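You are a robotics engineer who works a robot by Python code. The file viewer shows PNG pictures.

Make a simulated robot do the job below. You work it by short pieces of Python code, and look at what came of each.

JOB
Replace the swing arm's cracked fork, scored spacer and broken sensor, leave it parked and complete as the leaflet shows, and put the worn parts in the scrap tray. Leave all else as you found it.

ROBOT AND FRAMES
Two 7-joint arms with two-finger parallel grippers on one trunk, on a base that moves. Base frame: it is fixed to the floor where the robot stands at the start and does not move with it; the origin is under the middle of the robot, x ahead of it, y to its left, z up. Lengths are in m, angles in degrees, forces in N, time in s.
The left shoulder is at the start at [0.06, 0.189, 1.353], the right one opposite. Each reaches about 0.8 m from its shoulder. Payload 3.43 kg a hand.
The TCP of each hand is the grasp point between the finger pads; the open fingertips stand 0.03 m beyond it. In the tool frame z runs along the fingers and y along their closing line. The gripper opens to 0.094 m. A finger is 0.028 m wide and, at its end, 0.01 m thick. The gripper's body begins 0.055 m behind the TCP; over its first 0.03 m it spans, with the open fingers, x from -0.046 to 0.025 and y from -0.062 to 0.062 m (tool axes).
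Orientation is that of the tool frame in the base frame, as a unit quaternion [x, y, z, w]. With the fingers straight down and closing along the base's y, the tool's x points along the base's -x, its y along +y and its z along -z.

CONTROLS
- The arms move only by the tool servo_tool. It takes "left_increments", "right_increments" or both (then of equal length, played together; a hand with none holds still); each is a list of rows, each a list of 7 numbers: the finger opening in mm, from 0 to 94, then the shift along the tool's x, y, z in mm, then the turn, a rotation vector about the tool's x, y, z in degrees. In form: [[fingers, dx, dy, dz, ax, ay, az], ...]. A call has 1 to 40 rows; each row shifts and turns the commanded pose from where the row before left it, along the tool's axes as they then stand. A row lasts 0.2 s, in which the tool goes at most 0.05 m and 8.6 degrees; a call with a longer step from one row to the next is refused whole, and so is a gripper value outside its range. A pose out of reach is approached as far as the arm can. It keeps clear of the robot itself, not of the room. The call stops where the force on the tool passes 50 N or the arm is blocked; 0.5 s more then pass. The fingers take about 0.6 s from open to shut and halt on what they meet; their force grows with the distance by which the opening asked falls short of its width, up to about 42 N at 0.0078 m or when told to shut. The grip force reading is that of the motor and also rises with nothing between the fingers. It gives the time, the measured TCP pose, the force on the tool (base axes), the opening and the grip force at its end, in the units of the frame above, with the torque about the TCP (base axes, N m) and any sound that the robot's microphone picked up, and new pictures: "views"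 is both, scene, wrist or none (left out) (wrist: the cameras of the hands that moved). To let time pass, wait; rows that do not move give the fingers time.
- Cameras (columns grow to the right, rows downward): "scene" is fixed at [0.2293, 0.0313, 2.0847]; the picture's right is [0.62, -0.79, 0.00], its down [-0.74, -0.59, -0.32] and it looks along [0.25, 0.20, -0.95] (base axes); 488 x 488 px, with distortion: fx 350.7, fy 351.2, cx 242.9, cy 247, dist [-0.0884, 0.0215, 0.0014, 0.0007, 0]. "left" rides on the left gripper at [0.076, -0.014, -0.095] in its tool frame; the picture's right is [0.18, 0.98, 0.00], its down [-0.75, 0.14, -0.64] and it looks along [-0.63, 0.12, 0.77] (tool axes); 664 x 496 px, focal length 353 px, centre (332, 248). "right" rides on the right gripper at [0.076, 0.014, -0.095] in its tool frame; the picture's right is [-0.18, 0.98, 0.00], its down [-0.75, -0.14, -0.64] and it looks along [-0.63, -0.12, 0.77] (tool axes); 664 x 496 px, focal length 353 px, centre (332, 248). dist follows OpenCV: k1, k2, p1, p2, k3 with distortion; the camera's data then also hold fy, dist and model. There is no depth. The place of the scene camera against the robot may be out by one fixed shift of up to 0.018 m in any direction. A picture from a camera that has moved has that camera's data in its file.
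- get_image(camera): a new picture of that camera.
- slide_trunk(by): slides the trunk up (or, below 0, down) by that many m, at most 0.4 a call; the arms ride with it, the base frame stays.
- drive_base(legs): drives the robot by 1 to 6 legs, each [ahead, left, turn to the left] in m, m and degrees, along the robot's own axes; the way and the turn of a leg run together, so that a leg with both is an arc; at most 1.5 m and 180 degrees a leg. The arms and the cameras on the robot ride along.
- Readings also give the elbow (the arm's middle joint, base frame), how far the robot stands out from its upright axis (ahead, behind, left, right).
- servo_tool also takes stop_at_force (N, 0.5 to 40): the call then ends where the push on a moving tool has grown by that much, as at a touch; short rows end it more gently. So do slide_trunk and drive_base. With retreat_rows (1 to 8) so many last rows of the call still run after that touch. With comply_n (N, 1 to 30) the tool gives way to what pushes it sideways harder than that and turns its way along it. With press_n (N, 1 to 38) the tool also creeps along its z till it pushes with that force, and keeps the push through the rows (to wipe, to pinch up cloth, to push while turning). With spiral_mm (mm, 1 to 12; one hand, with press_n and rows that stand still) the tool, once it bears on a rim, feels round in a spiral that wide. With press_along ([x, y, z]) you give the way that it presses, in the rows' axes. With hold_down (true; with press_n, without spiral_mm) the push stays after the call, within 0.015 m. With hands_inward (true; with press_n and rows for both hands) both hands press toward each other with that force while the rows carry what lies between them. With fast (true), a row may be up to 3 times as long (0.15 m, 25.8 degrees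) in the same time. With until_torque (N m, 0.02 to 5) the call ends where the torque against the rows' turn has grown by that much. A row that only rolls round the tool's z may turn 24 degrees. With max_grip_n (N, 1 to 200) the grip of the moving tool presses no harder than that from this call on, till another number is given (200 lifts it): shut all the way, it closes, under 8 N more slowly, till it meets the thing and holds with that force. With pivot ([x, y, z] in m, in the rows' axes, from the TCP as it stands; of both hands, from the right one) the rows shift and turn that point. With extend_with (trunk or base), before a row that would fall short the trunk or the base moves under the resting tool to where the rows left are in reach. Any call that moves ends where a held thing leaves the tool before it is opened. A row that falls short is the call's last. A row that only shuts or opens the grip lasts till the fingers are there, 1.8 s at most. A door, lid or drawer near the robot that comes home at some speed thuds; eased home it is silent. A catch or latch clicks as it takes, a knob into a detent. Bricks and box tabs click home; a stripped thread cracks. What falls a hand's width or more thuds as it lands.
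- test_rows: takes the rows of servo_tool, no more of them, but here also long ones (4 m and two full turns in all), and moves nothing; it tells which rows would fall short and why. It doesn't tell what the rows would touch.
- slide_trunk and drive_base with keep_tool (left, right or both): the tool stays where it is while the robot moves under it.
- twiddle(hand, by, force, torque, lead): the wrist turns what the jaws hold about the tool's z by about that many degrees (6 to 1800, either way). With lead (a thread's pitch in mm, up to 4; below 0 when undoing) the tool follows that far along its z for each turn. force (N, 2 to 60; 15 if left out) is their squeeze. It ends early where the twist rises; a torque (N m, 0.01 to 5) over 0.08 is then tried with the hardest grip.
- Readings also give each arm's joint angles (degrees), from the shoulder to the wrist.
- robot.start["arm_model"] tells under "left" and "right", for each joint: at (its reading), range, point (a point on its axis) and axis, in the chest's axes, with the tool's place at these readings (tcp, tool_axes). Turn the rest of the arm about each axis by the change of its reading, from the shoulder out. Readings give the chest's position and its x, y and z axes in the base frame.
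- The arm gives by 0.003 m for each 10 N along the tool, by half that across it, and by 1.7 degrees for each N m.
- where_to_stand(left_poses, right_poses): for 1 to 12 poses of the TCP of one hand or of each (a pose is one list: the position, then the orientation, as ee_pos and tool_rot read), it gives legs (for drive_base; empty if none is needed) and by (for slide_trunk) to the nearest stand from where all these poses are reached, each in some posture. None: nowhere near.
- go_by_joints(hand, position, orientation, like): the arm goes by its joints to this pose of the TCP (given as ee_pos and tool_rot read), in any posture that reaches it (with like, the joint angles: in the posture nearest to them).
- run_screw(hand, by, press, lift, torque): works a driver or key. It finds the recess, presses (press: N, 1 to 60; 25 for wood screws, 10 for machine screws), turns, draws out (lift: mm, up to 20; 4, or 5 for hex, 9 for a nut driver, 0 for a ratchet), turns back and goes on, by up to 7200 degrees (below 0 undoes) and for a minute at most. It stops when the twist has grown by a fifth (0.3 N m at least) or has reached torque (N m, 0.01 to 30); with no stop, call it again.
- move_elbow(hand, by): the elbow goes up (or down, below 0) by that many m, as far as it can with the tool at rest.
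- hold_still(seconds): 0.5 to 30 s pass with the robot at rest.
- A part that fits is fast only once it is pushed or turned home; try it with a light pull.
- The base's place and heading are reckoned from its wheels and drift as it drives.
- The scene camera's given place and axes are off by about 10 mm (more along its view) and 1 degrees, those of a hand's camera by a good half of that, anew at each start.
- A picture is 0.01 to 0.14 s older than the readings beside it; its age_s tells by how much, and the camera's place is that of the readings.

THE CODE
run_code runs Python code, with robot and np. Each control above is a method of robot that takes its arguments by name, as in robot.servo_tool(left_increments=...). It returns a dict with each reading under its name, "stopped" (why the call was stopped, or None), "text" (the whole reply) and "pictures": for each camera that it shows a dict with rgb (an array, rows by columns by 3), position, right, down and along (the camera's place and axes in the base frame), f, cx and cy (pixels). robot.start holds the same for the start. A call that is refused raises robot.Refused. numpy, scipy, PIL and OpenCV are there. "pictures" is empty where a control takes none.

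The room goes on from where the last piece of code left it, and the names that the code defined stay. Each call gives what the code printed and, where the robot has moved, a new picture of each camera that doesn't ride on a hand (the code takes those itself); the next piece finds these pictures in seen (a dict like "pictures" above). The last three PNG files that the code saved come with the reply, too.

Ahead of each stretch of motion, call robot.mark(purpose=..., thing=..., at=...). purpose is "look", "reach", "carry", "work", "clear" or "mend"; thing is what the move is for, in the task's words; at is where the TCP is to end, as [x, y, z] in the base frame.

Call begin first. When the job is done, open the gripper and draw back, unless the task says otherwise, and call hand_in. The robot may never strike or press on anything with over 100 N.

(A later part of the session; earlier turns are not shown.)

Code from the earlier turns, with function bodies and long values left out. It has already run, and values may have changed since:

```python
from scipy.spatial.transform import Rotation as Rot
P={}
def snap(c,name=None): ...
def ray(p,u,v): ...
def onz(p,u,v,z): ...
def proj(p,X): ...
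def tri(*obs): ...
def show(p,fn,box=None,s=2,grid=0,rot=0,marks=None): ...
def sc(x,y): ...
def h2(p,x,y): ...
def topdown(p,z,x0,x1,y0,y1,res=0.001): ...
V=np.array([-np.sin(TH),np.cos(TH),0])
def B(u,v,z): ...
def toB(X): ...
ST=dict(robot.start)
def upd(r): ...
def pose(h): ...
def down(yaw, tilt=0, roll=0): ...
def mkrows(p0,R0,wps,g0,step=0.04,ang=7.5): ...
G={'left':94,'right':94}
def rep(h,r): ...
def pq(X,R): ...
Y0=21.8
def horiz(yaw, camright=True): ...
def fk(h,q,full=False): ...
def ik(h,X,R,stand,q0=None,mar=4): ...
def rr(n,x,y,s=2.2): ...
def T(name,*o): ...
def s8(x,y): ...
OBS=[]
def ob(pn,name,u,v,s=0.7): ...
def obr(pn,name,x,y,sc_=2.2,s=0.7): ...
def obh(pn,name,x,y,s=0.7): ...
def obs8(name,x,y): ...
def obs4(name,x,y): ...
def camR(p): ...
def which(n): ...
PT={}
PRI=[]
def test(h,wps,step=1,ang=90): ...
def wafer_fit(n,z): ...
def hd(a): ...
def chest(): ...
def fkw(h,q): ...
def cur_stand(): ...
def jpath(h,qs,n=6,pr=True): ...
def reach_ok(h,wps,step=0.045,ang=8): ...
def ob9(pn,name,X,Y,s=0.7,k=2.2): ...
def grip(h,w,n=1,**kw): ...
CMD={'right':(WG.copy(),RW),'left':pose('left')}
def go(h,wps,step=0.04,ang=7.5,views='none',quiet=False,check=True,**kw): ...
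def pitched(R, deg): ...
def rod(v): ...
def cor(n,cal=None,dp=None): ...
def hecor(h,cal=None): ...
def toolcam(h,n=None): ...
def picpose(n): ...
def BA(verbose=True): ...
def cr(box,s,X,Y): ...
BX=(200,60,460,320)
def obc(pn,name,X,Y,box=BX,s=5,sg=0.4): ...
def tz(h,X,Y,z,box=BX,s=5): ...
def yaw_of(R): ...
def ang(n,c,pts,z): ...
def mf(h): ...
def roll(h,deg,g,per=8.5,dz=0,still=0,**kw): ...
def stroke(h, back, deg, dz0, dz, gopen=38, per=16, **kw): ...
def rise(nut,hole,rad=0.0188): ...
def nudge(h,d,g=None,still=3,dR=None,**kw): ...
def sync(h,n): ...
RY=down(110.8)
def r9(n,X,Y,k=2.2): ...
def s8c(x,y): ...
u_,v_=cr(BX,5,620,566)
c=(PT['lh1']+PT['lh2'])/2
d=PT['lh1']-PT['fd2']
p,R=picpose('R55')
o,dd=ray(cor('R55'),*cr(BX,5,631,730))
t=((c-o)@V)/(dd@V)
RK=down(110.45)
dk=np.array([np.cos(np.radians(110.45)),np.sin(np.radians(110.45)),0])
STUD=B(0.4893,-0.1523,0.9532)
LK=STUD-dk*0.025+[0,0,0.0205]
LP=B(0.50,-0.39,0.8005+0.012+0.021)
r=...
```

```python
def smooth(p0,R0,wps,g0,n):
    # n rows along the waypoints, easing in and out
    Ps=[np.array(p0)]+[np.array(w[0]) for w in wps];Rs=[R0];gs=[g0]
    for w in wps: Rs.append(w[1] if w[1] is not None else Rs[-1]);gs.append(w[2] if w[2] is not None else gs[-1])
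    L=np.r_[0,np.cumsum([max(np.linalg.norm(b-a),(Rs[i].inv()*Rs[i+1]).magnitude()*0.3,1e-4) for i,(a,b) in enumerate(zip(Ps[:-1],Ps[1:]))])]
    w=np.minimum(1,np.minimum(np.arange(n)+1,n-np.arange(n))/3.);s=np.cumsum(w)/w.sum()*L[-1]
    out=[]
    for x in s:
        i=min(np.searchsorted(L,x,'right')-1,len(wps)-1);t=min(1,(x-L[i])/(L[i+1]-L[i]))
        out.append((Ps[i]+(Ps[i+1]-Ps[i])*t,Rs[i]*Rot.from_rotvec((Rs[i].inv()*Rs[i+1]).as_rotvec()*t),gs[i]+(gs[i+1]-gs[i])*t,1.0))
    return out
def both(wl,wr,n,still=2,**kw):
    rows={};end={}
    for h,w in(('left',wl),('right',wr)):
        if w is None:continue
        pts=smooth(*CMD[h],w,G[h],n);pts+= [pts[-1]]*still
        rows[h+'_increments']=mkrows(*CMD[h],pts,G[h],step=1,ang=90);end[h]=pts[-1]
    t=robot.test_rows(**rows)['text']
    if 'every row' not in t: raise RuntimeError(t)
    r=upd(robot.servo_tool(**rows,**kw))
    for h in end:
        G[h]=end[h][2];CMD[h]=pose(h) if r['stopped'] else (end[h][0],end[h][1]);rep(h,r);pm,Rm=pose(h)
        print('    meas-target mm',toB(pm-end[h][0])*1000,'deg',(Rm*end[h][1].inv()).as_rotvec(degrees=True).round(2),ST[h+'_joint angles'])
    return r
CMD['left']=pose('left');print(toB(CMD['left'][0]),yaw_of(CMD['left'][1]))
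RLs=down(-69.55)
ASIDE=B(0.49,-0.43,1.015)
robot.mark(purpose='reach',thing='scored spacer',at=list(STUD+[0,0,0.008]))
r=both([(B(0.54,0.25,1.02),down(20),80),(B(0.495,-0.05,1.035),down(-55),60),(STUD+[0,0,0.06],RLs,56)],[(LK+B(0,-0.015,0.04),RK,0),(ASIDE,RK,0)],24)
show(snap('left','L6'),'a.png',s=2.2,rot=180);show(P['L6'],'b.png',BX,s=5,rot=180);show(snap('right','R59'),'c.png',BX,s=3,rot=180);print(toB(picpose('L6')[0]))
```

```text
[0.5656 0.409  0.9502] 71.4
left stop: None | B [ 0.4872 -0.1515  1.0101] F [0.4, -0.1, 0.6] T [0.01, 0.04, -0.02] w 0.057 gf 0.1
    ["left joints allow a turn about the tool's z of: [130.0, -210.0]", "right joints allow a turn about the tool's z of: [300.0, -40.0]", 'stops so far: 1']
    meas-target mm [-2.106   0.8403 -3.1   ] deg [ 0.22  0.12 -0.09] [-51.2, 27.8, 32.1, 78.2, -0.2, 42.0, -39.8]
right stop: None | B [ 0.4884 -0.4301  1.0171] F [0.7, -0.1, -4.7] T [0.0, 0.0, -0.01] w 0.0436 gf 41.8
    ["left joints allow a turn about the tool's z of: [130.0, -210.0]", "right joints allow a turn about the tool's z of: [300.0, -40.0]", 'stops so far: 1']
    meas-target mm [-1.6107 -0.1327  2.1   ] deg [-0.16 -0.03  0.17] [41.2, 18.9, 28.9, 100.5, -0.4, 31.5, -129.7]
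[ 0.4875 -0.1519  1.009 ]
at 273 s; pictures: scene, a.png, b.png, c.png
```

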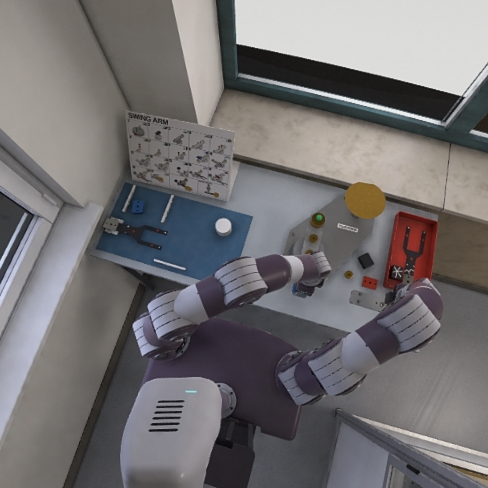

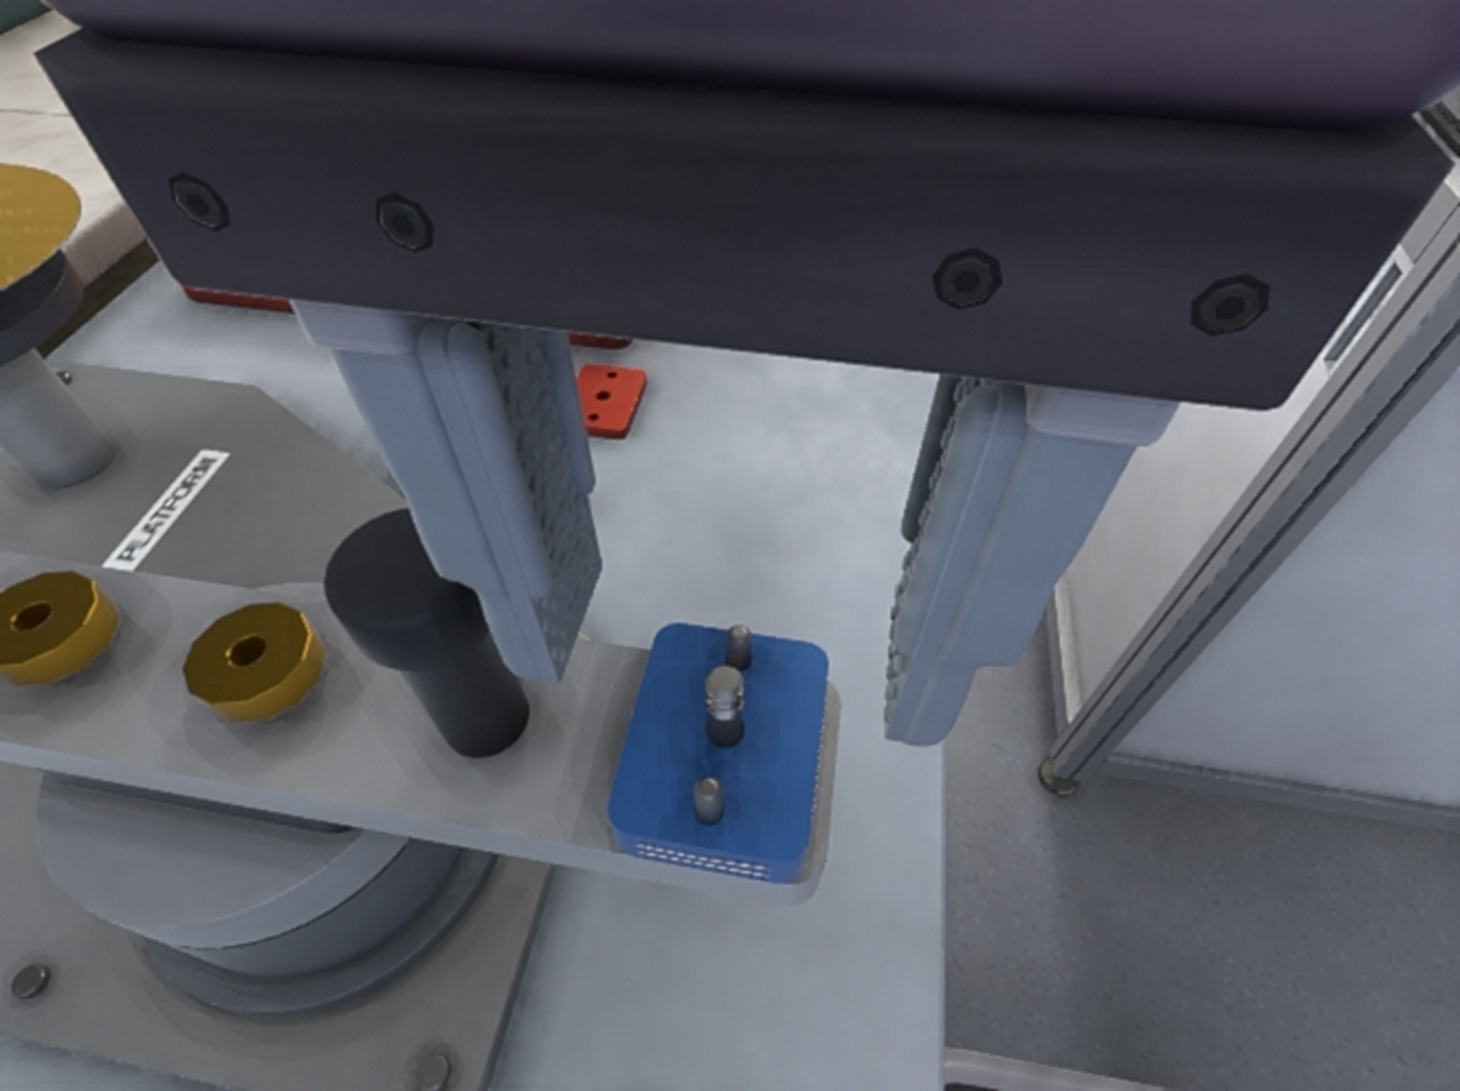

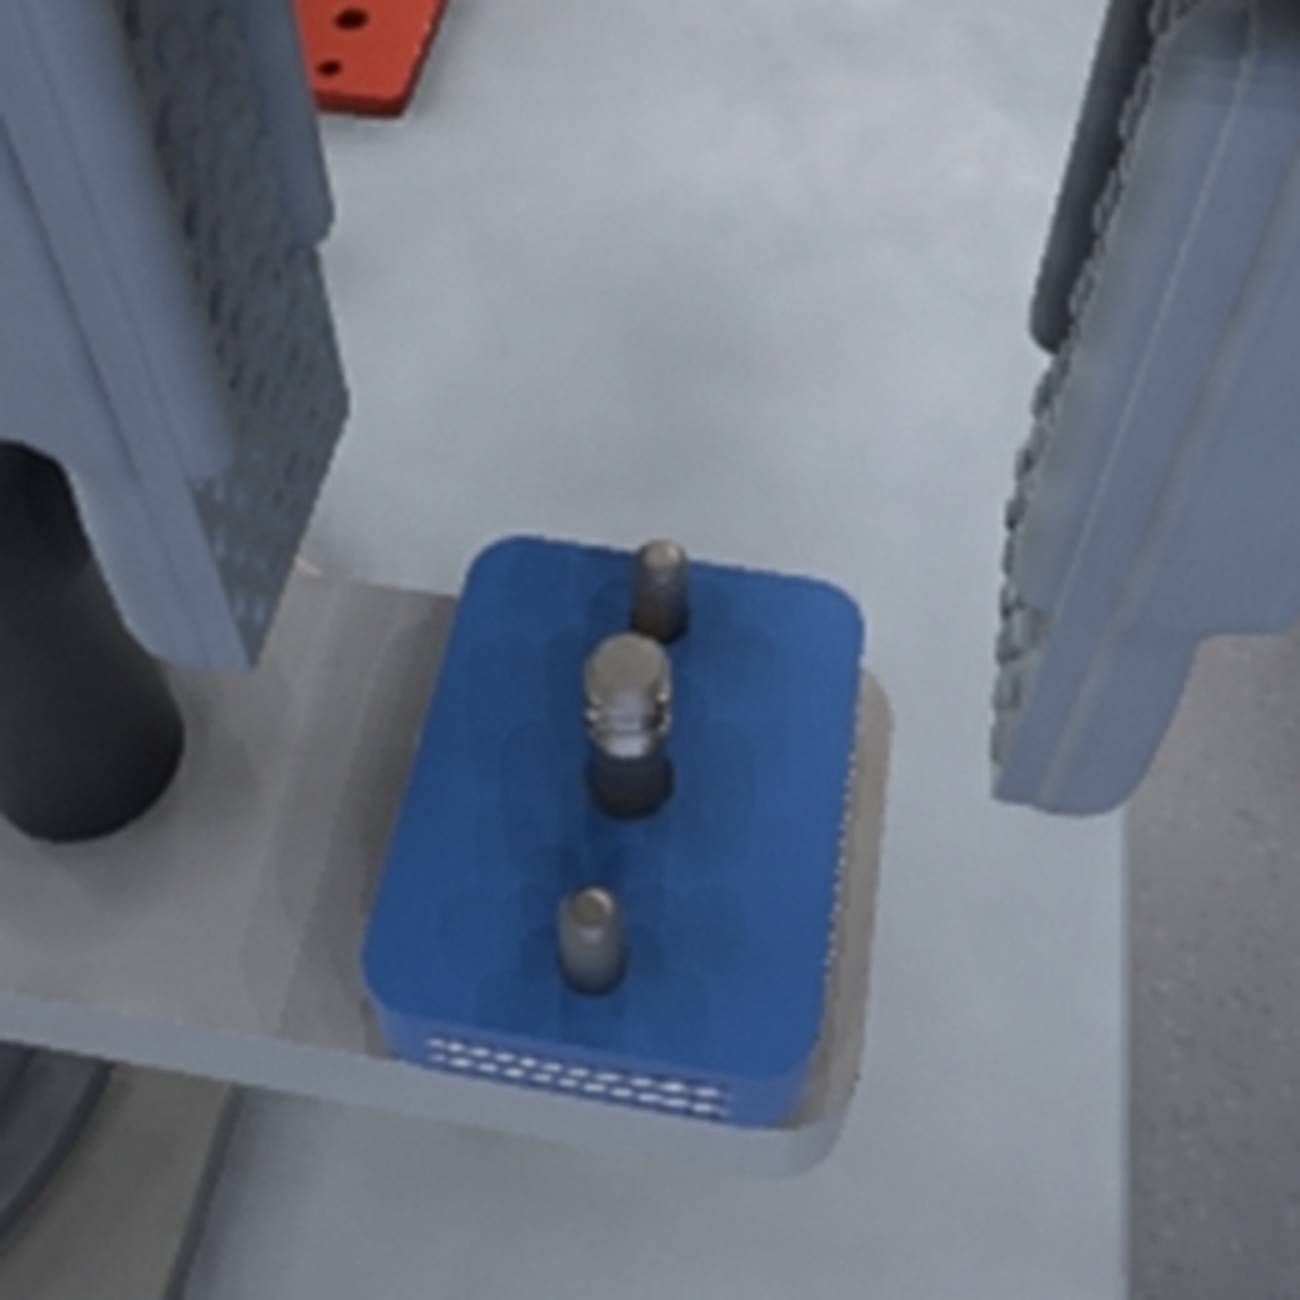

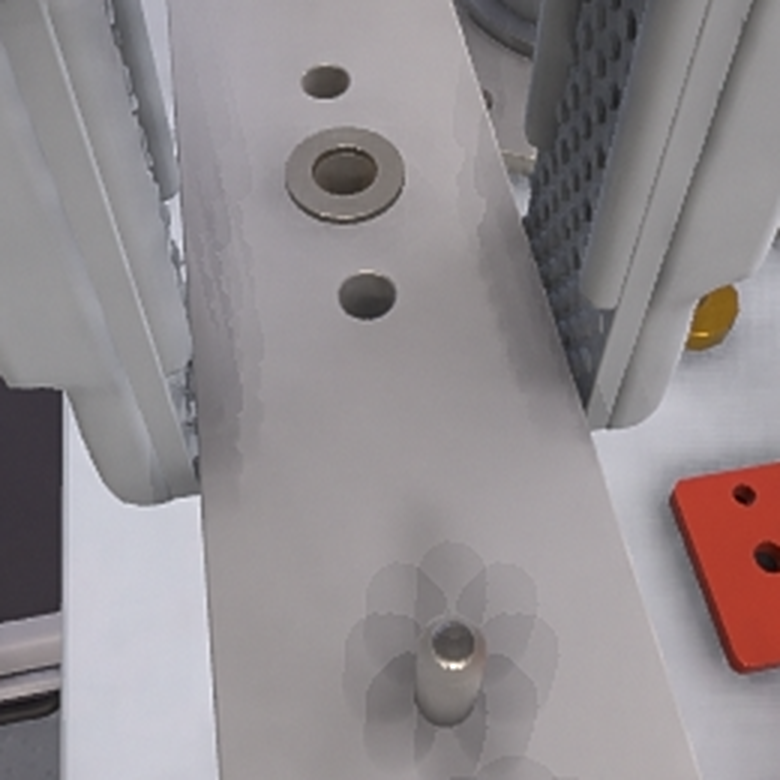

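```python
obc('L6','lstud',628,665,sg=.5);obc('R55','lstud',631,730,sg=.5);obc('R57','lstud',568,228,sg=.5);obc('R56','lstud',452,181,s=4,sg=.5)
obc('L6','ld1',593,908);obc('R55','ld1',600,608,sg=.6);obc('L6','ld2',660,555);obc('R55','ld2',672,993,sg=.6);obc('R57','ld2',608,510,sg=.6);obc('R56','lh1',429,105,s=4);obc('R56','lh2',483,391,s=4);obc('R56','fd1',595,855,s=4)
obr('L6','hn1',247,650);obr('L6','hn2',31,617);obr('L6','sBL',30,981);obr('L6','sFL',433,1072);obr('L6','cb2',603,395);obr('L6','cb1',593,417);obr('L6','cb3',612,375)
PRI.append(lambda d:(d['ld1'][2]-d['ld2'][2])/0.0002)
BA()
for n in('lstud','ld1','ld2','knob'):print(n,toB(PT[n]))
c=(PT['ld1']+PT['ld2'])/2
for xy in((660,618),(630,780),(592,962)):
    o,dd=ray(cor('L6'),*cr(BX,5,*xy));print([toB(o+dd*(z-o[2])/dd[2]) for z in(0.941,)])
print('spacer edges',[toB(onz(cor('L6'),*cr(BX,5,*xy),0.941)) for xy in((420,750),(848,780),(660,555),(580,1048))])
o,dd=ray(cor('L6'),*cr(BX,5,580,1094));t=((B(0,-0.1243,0)-o)@V)/(dd@V);print('bottom edge',toB(o+t*dd))
print('knob',[toB(onz(cor('R48'),*rr('R48',*xy)[1:],0.987)) for xy in((290,845),(465,800))])
for xy in((945,692),(998,602),(1040,587),(1183,318),(1100,470)):
    o,dd=ray(toolcam('right'),*rr('R15',*xy)[1:]);X=o+dd*(0.0125-o[0])/dd[0];print('finger outer',(-X[1]*1000-27.9).round(1),'z',(X[2]*1000).round(1))
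p,R=picpose('L6');print(toB(p),(R*RLs.inv()).as_rotvec(degrees=True))
```

```text
cost 68.1 738 bad [('R5', 'sBB', array([-0.5,  1.5]))]
left [ 0.054   0.028  -1.4691] [ 0.5508  0.1171 -0.0144]
right [-2.0642  0.5391 11.1636] [ 0.9165  0.4991 -0.4034]
scene [-9.552   3.9113 -9.7339] [-0.6034 -0.6853  0.948 ]
odo [ 0.0018 -0.0003 -0.0007] [-0.0002  0.0011 -0.0029] {'s1': array([ 0.0242,  0.0397, -0.065 ]), 's2': array([ 0.0241,  0.0218, -0.0649]), 't1': array([0.0137, 0.0479, 0.0281]), 't2': array([-0.0136,  0.0476,  0.0278])}
lstud [ 0.4893 -0.1529  0.9625]
ld1 [ 0.4893 -0.134   0.952 ]
ld2 [ 0.4889 -0.1719  0.952 ]
knob [ 0.5509 -0.153   0.9877]
[array([ 0.4888, -0.1709,  0.941 ])]
[array([ 0.4889, -0.152 ,  0.941 ])]
[array([ 0.4894, -0.1332,  0.941 ])]
spacer edges [array([ 0.5105, -0.1518,  0.941 ]), array([ 0.4673, -0.1555,  0.941 ]), array([ 0.49  , -0.1788,  0.941 ]), array([ 0.4891, -0.1253,  0.941 ])]
bottom edge [ 0.4892 -0.1243  0.9307]
knob [array([ 0.5657, -0.1551,  0.987 ]), array([ 0.5359, -0.1519,  0.987 ])]
finger outer 8.2 z 31.6
finger outer 10.3 z 5.4
finger outer 15.9 z 3.1
finger outer 16.1 z -41.6
finger outer 15.7 z -20.6
[ 0.4876 -0.1511  1.0087] [0.2777 0.1678 0.0277]
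at 273 s; pictures: none, as the robot has not moved
```

```python
sync('left','L6');STUD=np.r_[((PT['ld1']+PT['ld2']+PT['lstud'])/3)[:2],0.941];print(toB(STUD))
SPG=STUD+[0,0,0.0205]
r=go('left',[(SPG+B(0,0,0.04),RLs,53,0.01),(SPG,RLs,53,0.005)],stop_at_force=5)
show(snap('left','L7'),'a.png',BX,s=5,rot=180);print(toB(picpose('L7')[0]))
```

```text
[ 0.4892 -0.1529  0.941 ]
left stop: None | B [ 0.4898 -0.1534  0.9635] F [-0.4, -0.8, 0.1] T [0.01, 0.03, 0.02] w 0.0531 gf 0.0
    ["left joints allow a turn about the tool's z of: [130.0, -210.0]", 'stops so far: 1']
    meas-target mm [ 0.6223 -0.4101  2.    ] deg [-0.07 -0.09 -0.09]
[ 0.4906 -0.1518  0.9639]
at 275 s; pictures: scene, a.png
```

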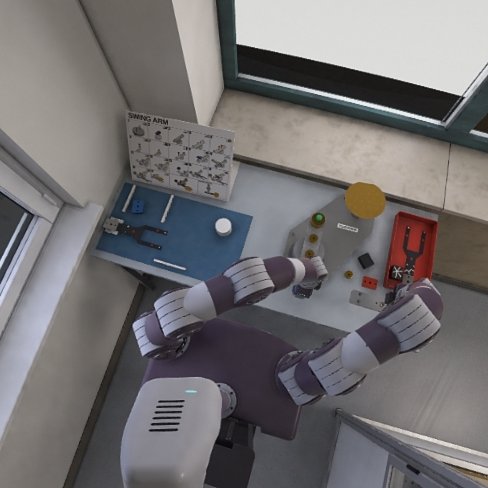

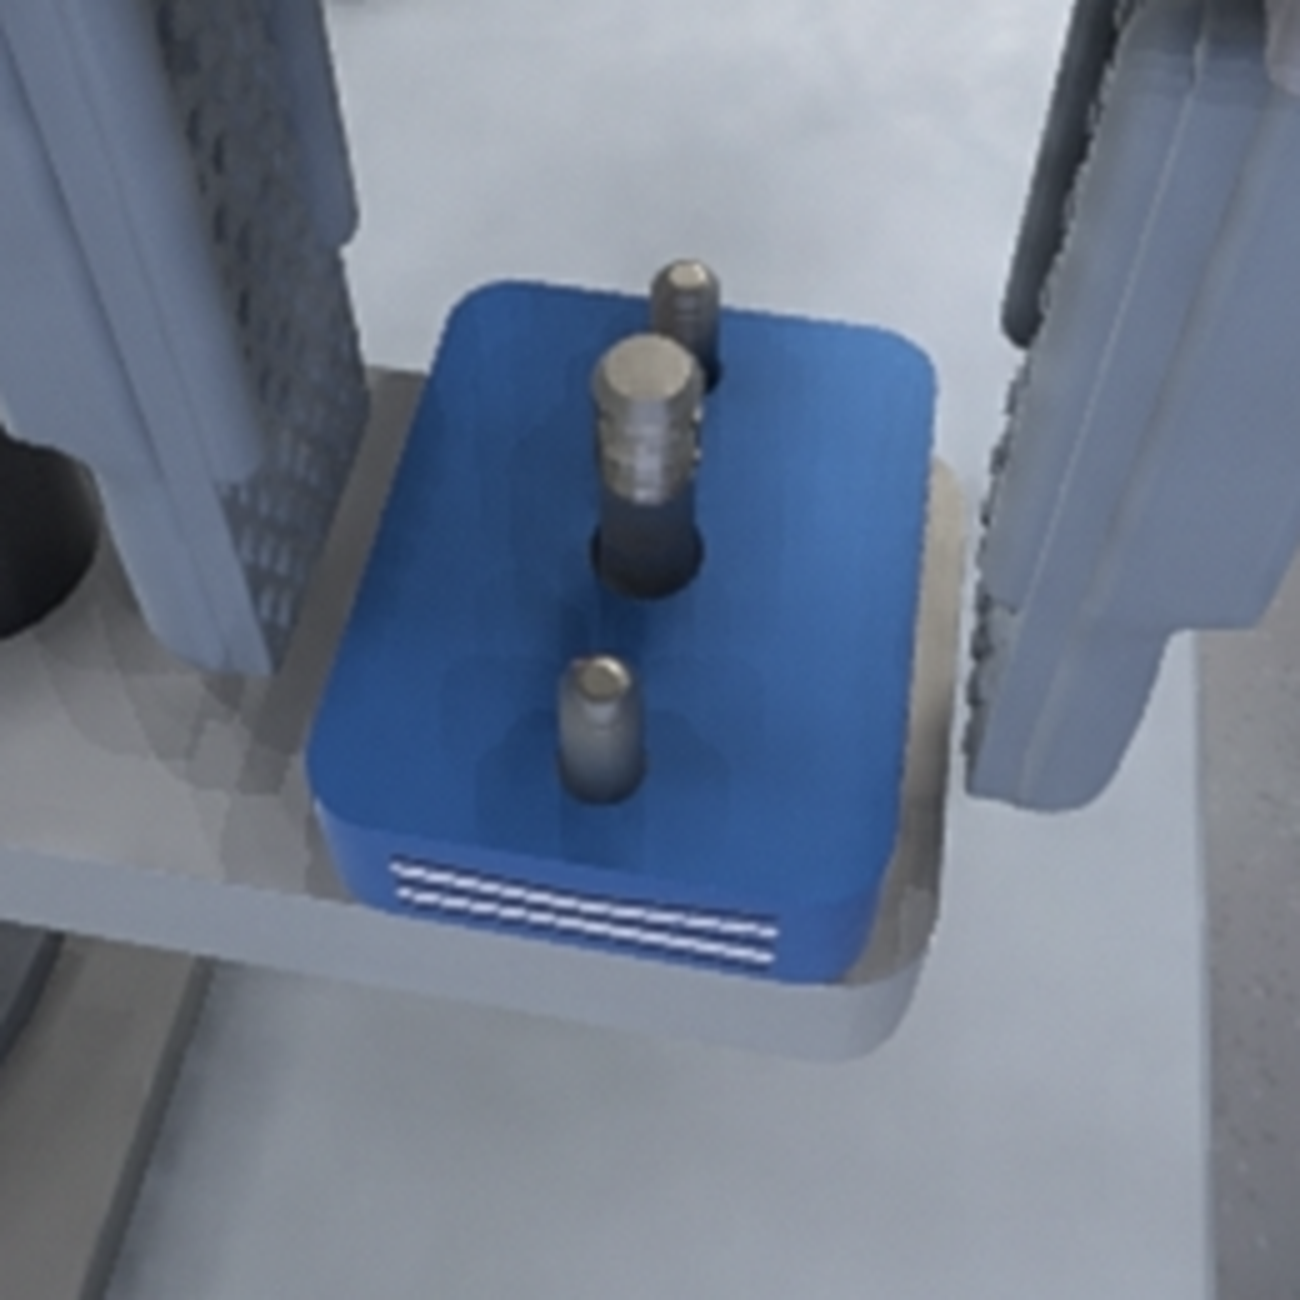

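```python
obc('L7','lstud',648,367,sg=.5);obc('L7','ld1',602,680);obc('L7','ld2',686,274)
BA(False);sync('left','L7');print(toB(CMD['left'][0]))
SPG=STUD+[0,0,0.021]
r=go('left',[(SPG,RLs,50)])
r=grip('left',0)
show(snap('left','L8'),'a.png',BX,s=5,rot=180);print(toB(picpose('L8')[0]))
OS=B(0.655,0.025,0.8005+0.033)
robot.mark(purpose='carry',thing='scored spacer',at=list(OS))
r=go('left',[(SPG+[0,0,0.04],RLs,0,0.005),(SPG+[0,0,0.04],RLs,0)],stop_at_force=8)
show(snap('left','L9'),'b.png',s=2.2,rot=180);print(toB(picpose('L9')[0]))
```

```text
[ 0.4897 -0.1522  0.9636]
left stop: None | B [ 0.4896 -0.1545  0.9624] F [0.2, -0.2, 0.2] T [-0.02, 0.03, 0.03] w 0.0498 gf 0.1
    ["left joints allow a turn about the tool's z of: [130.0, -210.0]", 'stops so far: 1']
    meas-target mm [ 0.4923 -1.5429  0.4   ] deg [-0.03  0.16 -0.09]
left stop: None | B [ 0.4896 -0.1544  0.9625] F [-3.4, -0.4, -0.2] T [-0.02, 0.01, 0.04] w 0.0432 gf 41.6
    ["left joints allow a turn about the tool's z of: [130.0, -210.0]", 'stops so far: 1']
[ 0.4893 -0.1551  0.9619]
left stop: None | B [ 0.4917 -0.1553  1.0021] F [0.1, -0.5, -1.9] T [-0.04, -0.01, 0.0] w 0.0432 gf 42.0
    ["left joints allow a turn about the tool's z of: [130.0, -210.0]", 'stops so far: 1']
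    meas-target mm [ 2.535  -2.3599  0.1   ] deg [0.01 0.41 0.07]
[ 0.4909 -0.1541  1.002 ]
at 279 s; pictures: scene, a.png, b.png
```

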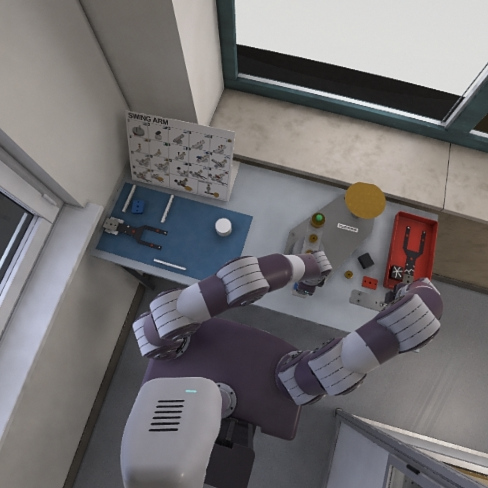

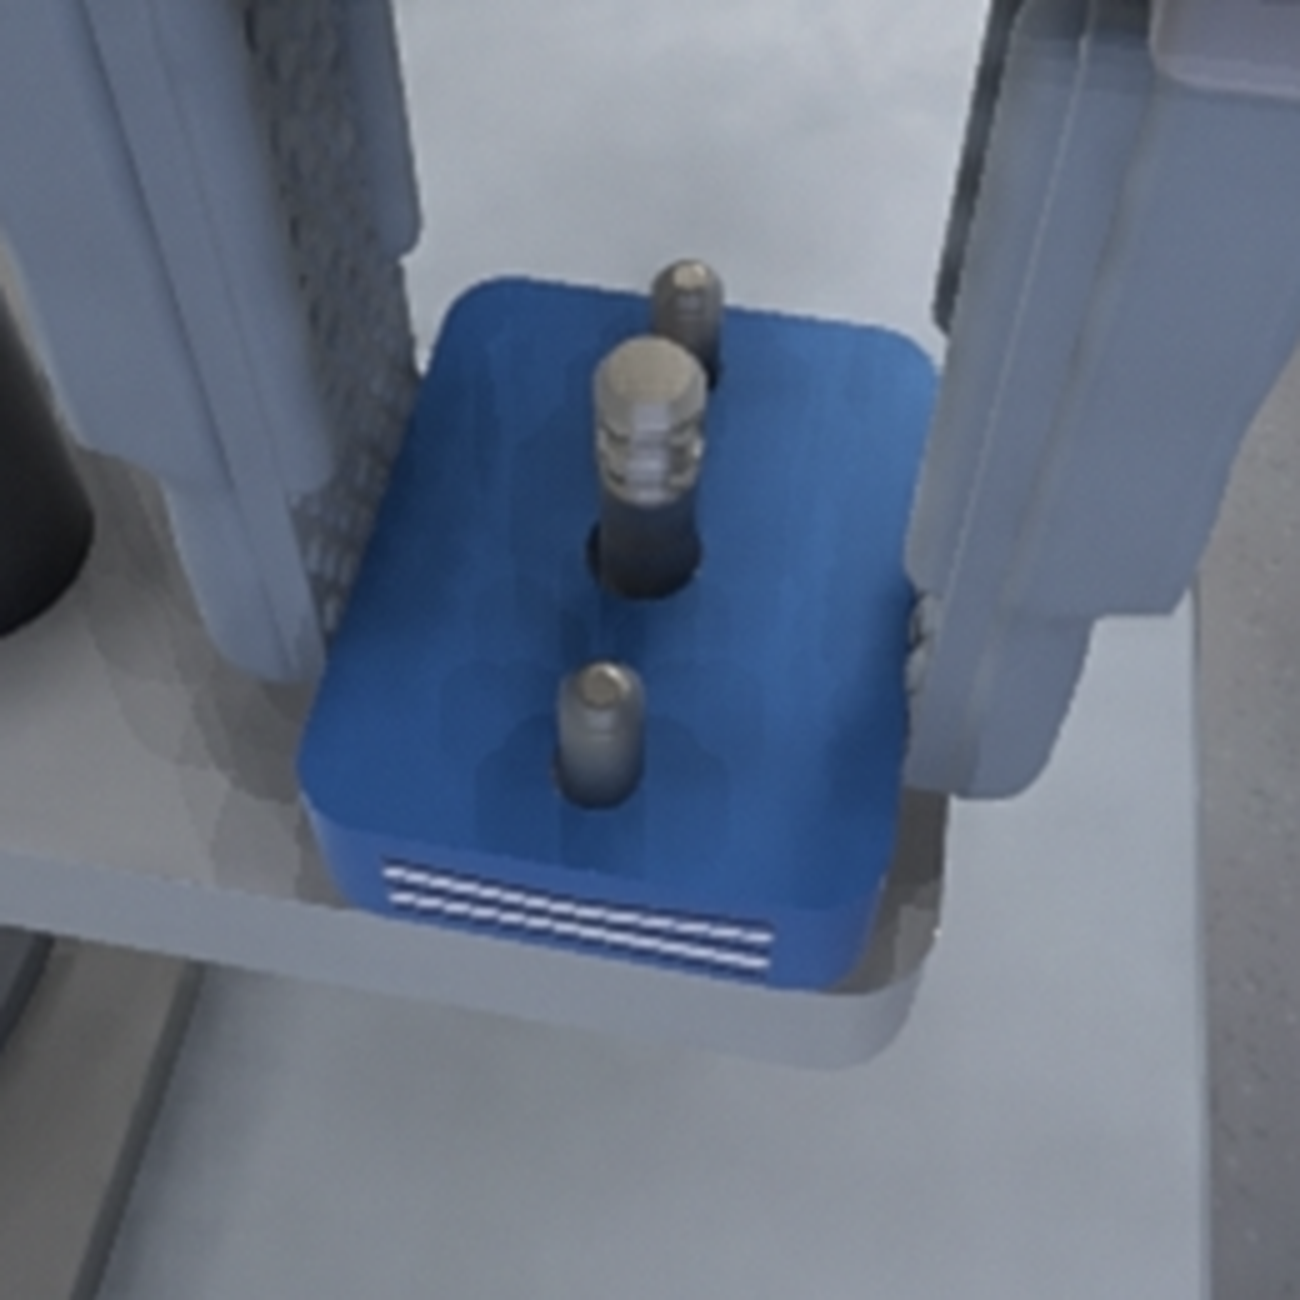

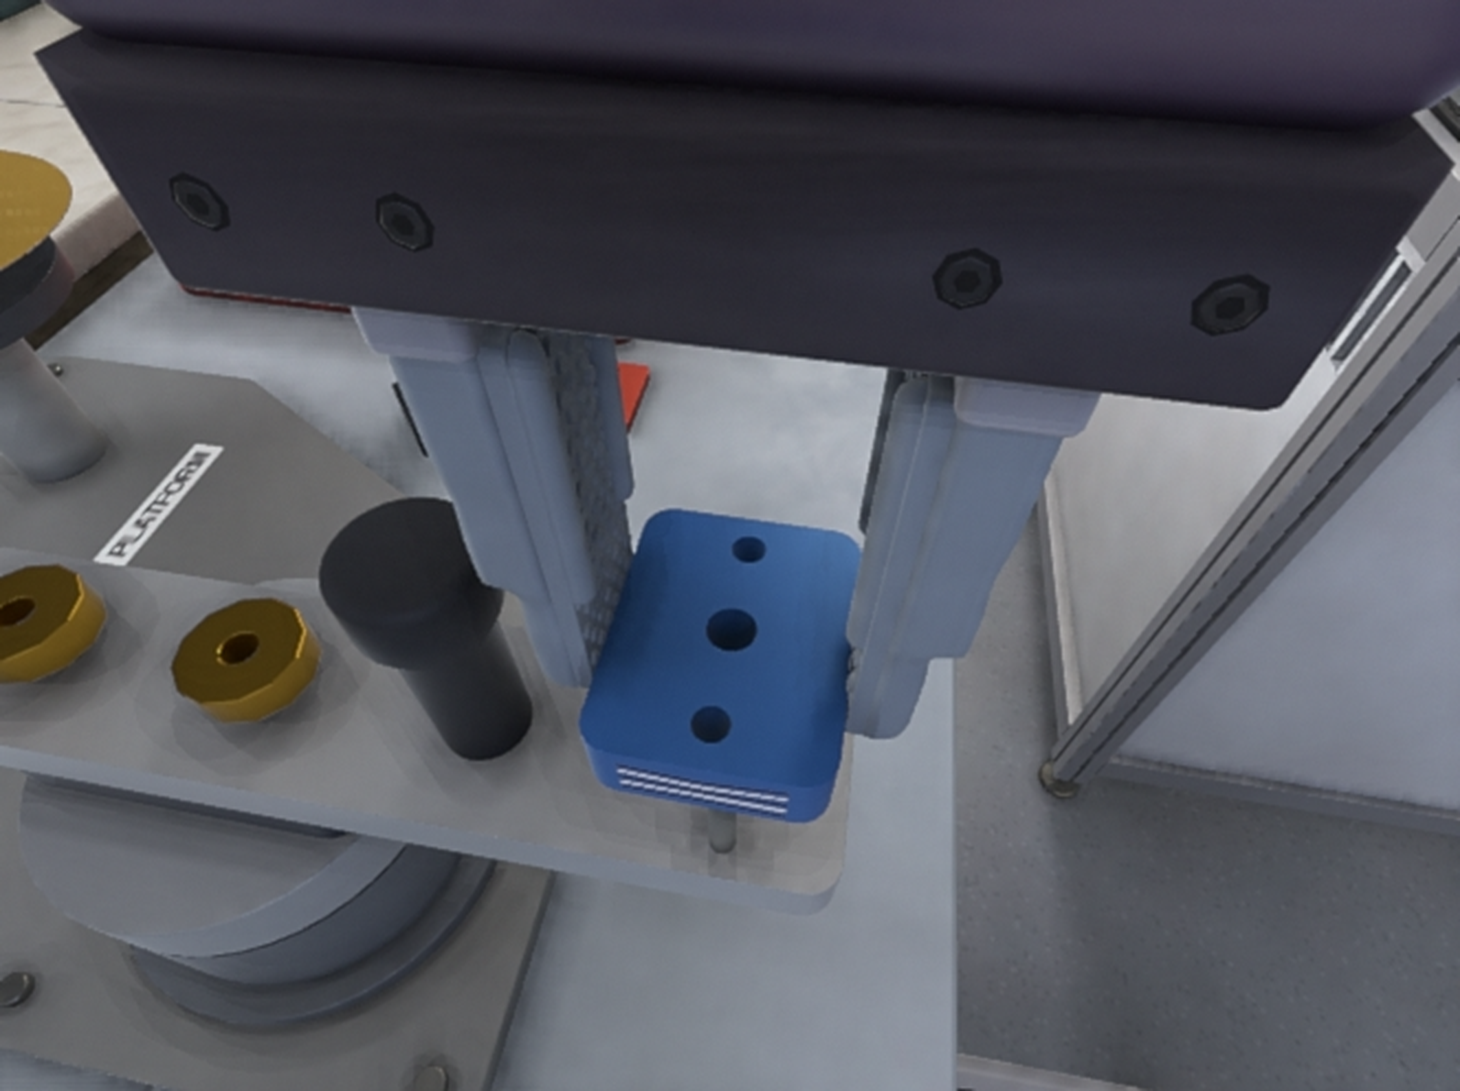

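```python
CMD['left']=(B(0.4912,-0.1545,1.002),picpose('L9')[1])
RO=down(Y0)
r=go('left',[(B(0.492,-0.10,1.012),RLs,0,0.025),(B(0.58,0.0,0.98),down(-25),0),(OS+[0,0,0.06],RO,0),(OS+[0,0,0.01],RO,0,0.025)])
r=go('left',[(OS-[0,0,0.008],RO,0)],step=0.003,stop_at_force=3)
snap('left','L10');OSm=(pose('left')[0]+picpose('L10')[0])/2;print(toB(OSm));CMD['left']=(OSm,pose('left')[1])
robot.mark(purpose='clear',thing='scored spacer',at=list(OSm+[0,0,0.05]))
r=go('left',[(OSm,None,56),(OSm+[0,0,0.06],RO,58,0.02)])
show(snap('left','L11'),'a.png',s=2.2,rot=180)
for n in('L4','L5'):print(n,[toB(onz(cor(n),*[o[2:4] for o in OBS if o[0]==n and o[1]==k][0],0.8155)) for k in('bh1','bh2','bh3')])
st=cur_stand();print(st)
for tilt in(0,6,12):
    for z in(0.836,0.90):
        e,q=ik('left',B(0.662,0.545,z),down(41,tilt),st);print(tilt,z,round(e,1),q.round(0))
    test('left',[(B(0.64,0.3,0.93),down(35,tilt),58),(B(0.662,0.545,0.89),down(41,tilt),58),(B(0.662,0.545,0.836),None,58)],step=0.05,ang=8)
```

```text
left stop: None | B [0.6568 0.0229 0.8436] F [0.2, 0.4, -2.2] T [0.02, -0.02, 0.0] w 0.0432 gf 41.7
    ["left joints allow a turn about the tool's z of: [190.0, -150.0]", 'stops so far: 1']
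    meas-target mm [ 1.7853 -2.069   0.1   ] deg [-0.11 -0.02 -0.24]
left stop: stopped in row 4 (left hand): the force on the tool changed by as much as was asked; the commanded pose now lies on the row's line, as far along as the tool got | B [0.6579 0.0241 0.8392] F [0.5, -0.3, -0.1] T [0.02, -0.05, -0.03] w 0.0432 gf 41.9
    ["left joints allow a turn about the tool's z of: [190.0, -150.0]", 'stops so far: 1', "stopped in row 4 (left hand): the force on the tool changed by as much as was asked; the commanded pose now lies on the row's line, as far along as the tool got"]
    meas-target mm [ 2.8994 -0.8991 13.7   ] deg [ 0.    0.   -0.24]
[0.6572 0.0244 0.8389]
left stop: None | B [0.6554 0.0242 0.8987] F [-0.4, 0.1, -0.5] T [0.02, -0.03, 0.01] w 0.0581 gf 0.0
    ["left joints allow a turn about the tool's z of: [190.0, -150.0]", 'stops so far: 1']
    meas-target mm [-1.8721 -0.1256 -0.1564] deg [ 0.02 -0.11 -0.12]
L4 [array([0.6448, 0.5406, 0.8155]), array([0.6633, 0.5451, 0.8155]), array([0.6826, 0.5499, 0.8155])]
L5 [array([0.6466, 0.5417, 0.8155]), array([0.6653, 0.5465, 0.8155]), array([0.6846, 0.551 , 0.8155])]
(np.float64(0.15711684020210503), np.float64(-0.0005903599801725154), np.float64(21.63648866520689), np.float64(1.2037))
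0 0.836 9.9 [ 39.  95. -12.  44.  -0.  51. -19.]
0 0.9 10.1 [ 39.  84. -12.  55.  -0.  51. -19.]
left hand would fall short: row 11 (row 11: joint 6 at its end (1 is at the shoulder); short by 0.01 m and 0.0 degrees; no clear posture reaches the last pose from here; it does with the base 0.1 m ahead and 0.0 to the left; it does with the tool turned by [15.0, -1.0, 0.0] degrees about the base axes; with extend_with the robot looks for a place from which the rows are in reach)
6 0.836 0.0 [ 40.  87.   3.  38.   3.  46. -22.]
6 0.9 0.0 [ 40.  74.   7.  46.   3.  47. -22.]
every row is in reach
12 0.836 0.0 [ 40.  78.  13.  43.   7.  35. -27.]
12 0.9 0.0 [ 40.  64.  21.  45.   7.  38. -26.]
every row is in reach
at 286 s; pictures: scene, a.png
```

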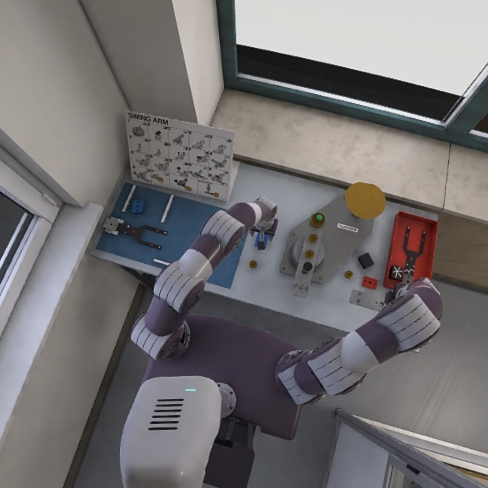

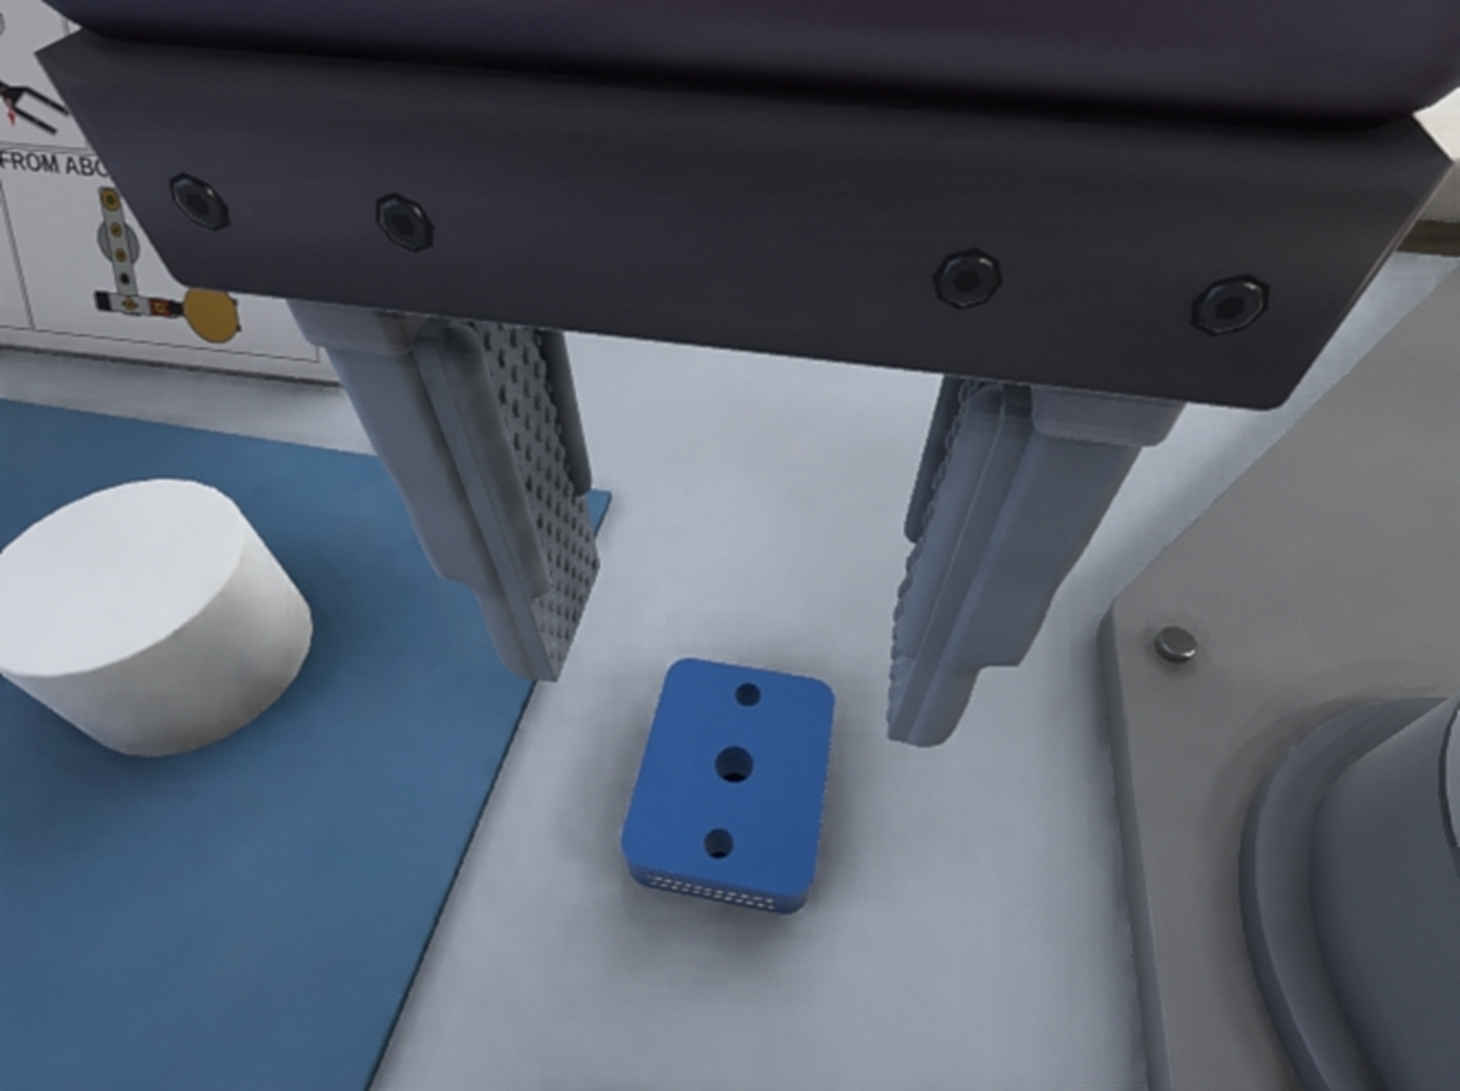

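```python
RSn=down(36,7);NSP=B(0.661,0.543,0.820)
hv=NSP-RSn.apply([0,0,0.062])
robot.mark(purpose='reach',thing='new spacer',at=list(NSP-RSn.apply([0,0,0.019])))
r=both([(B(0.645,0.10,0.93),down(25,2),58),(B(0.645,0.44,0.93),RSn,58),(hv,RSn,58)],None,17)
show(snap('left','L12'),'a.png',s=2.2,rot=180);show(P['L12'],'b.png',BX,s=5,rot=180);print(toB(picpose('L12')[0]))
```

```text
left stop: None | B [0.6506 0.5399 0.8793] F [0.3, 0.3, 0.2] T [0.0, -0.01, 0.02] w 0.0581 gf 0.1
    ["left joints allow a turn about the tool's z of: [140.0, -200.0]", 'stops so far: 1']
    meas-target mm [-3.0489 -1.2584 -2.2379] deg [-0.21 -0.42  0.05] [40.4, 68.4, 18.8, 43.6, 5.2, 43.0, -29.5]
[0.6511 0.5398 0.8794]
at 291 s; pictures: scene, a.png, b.png
```

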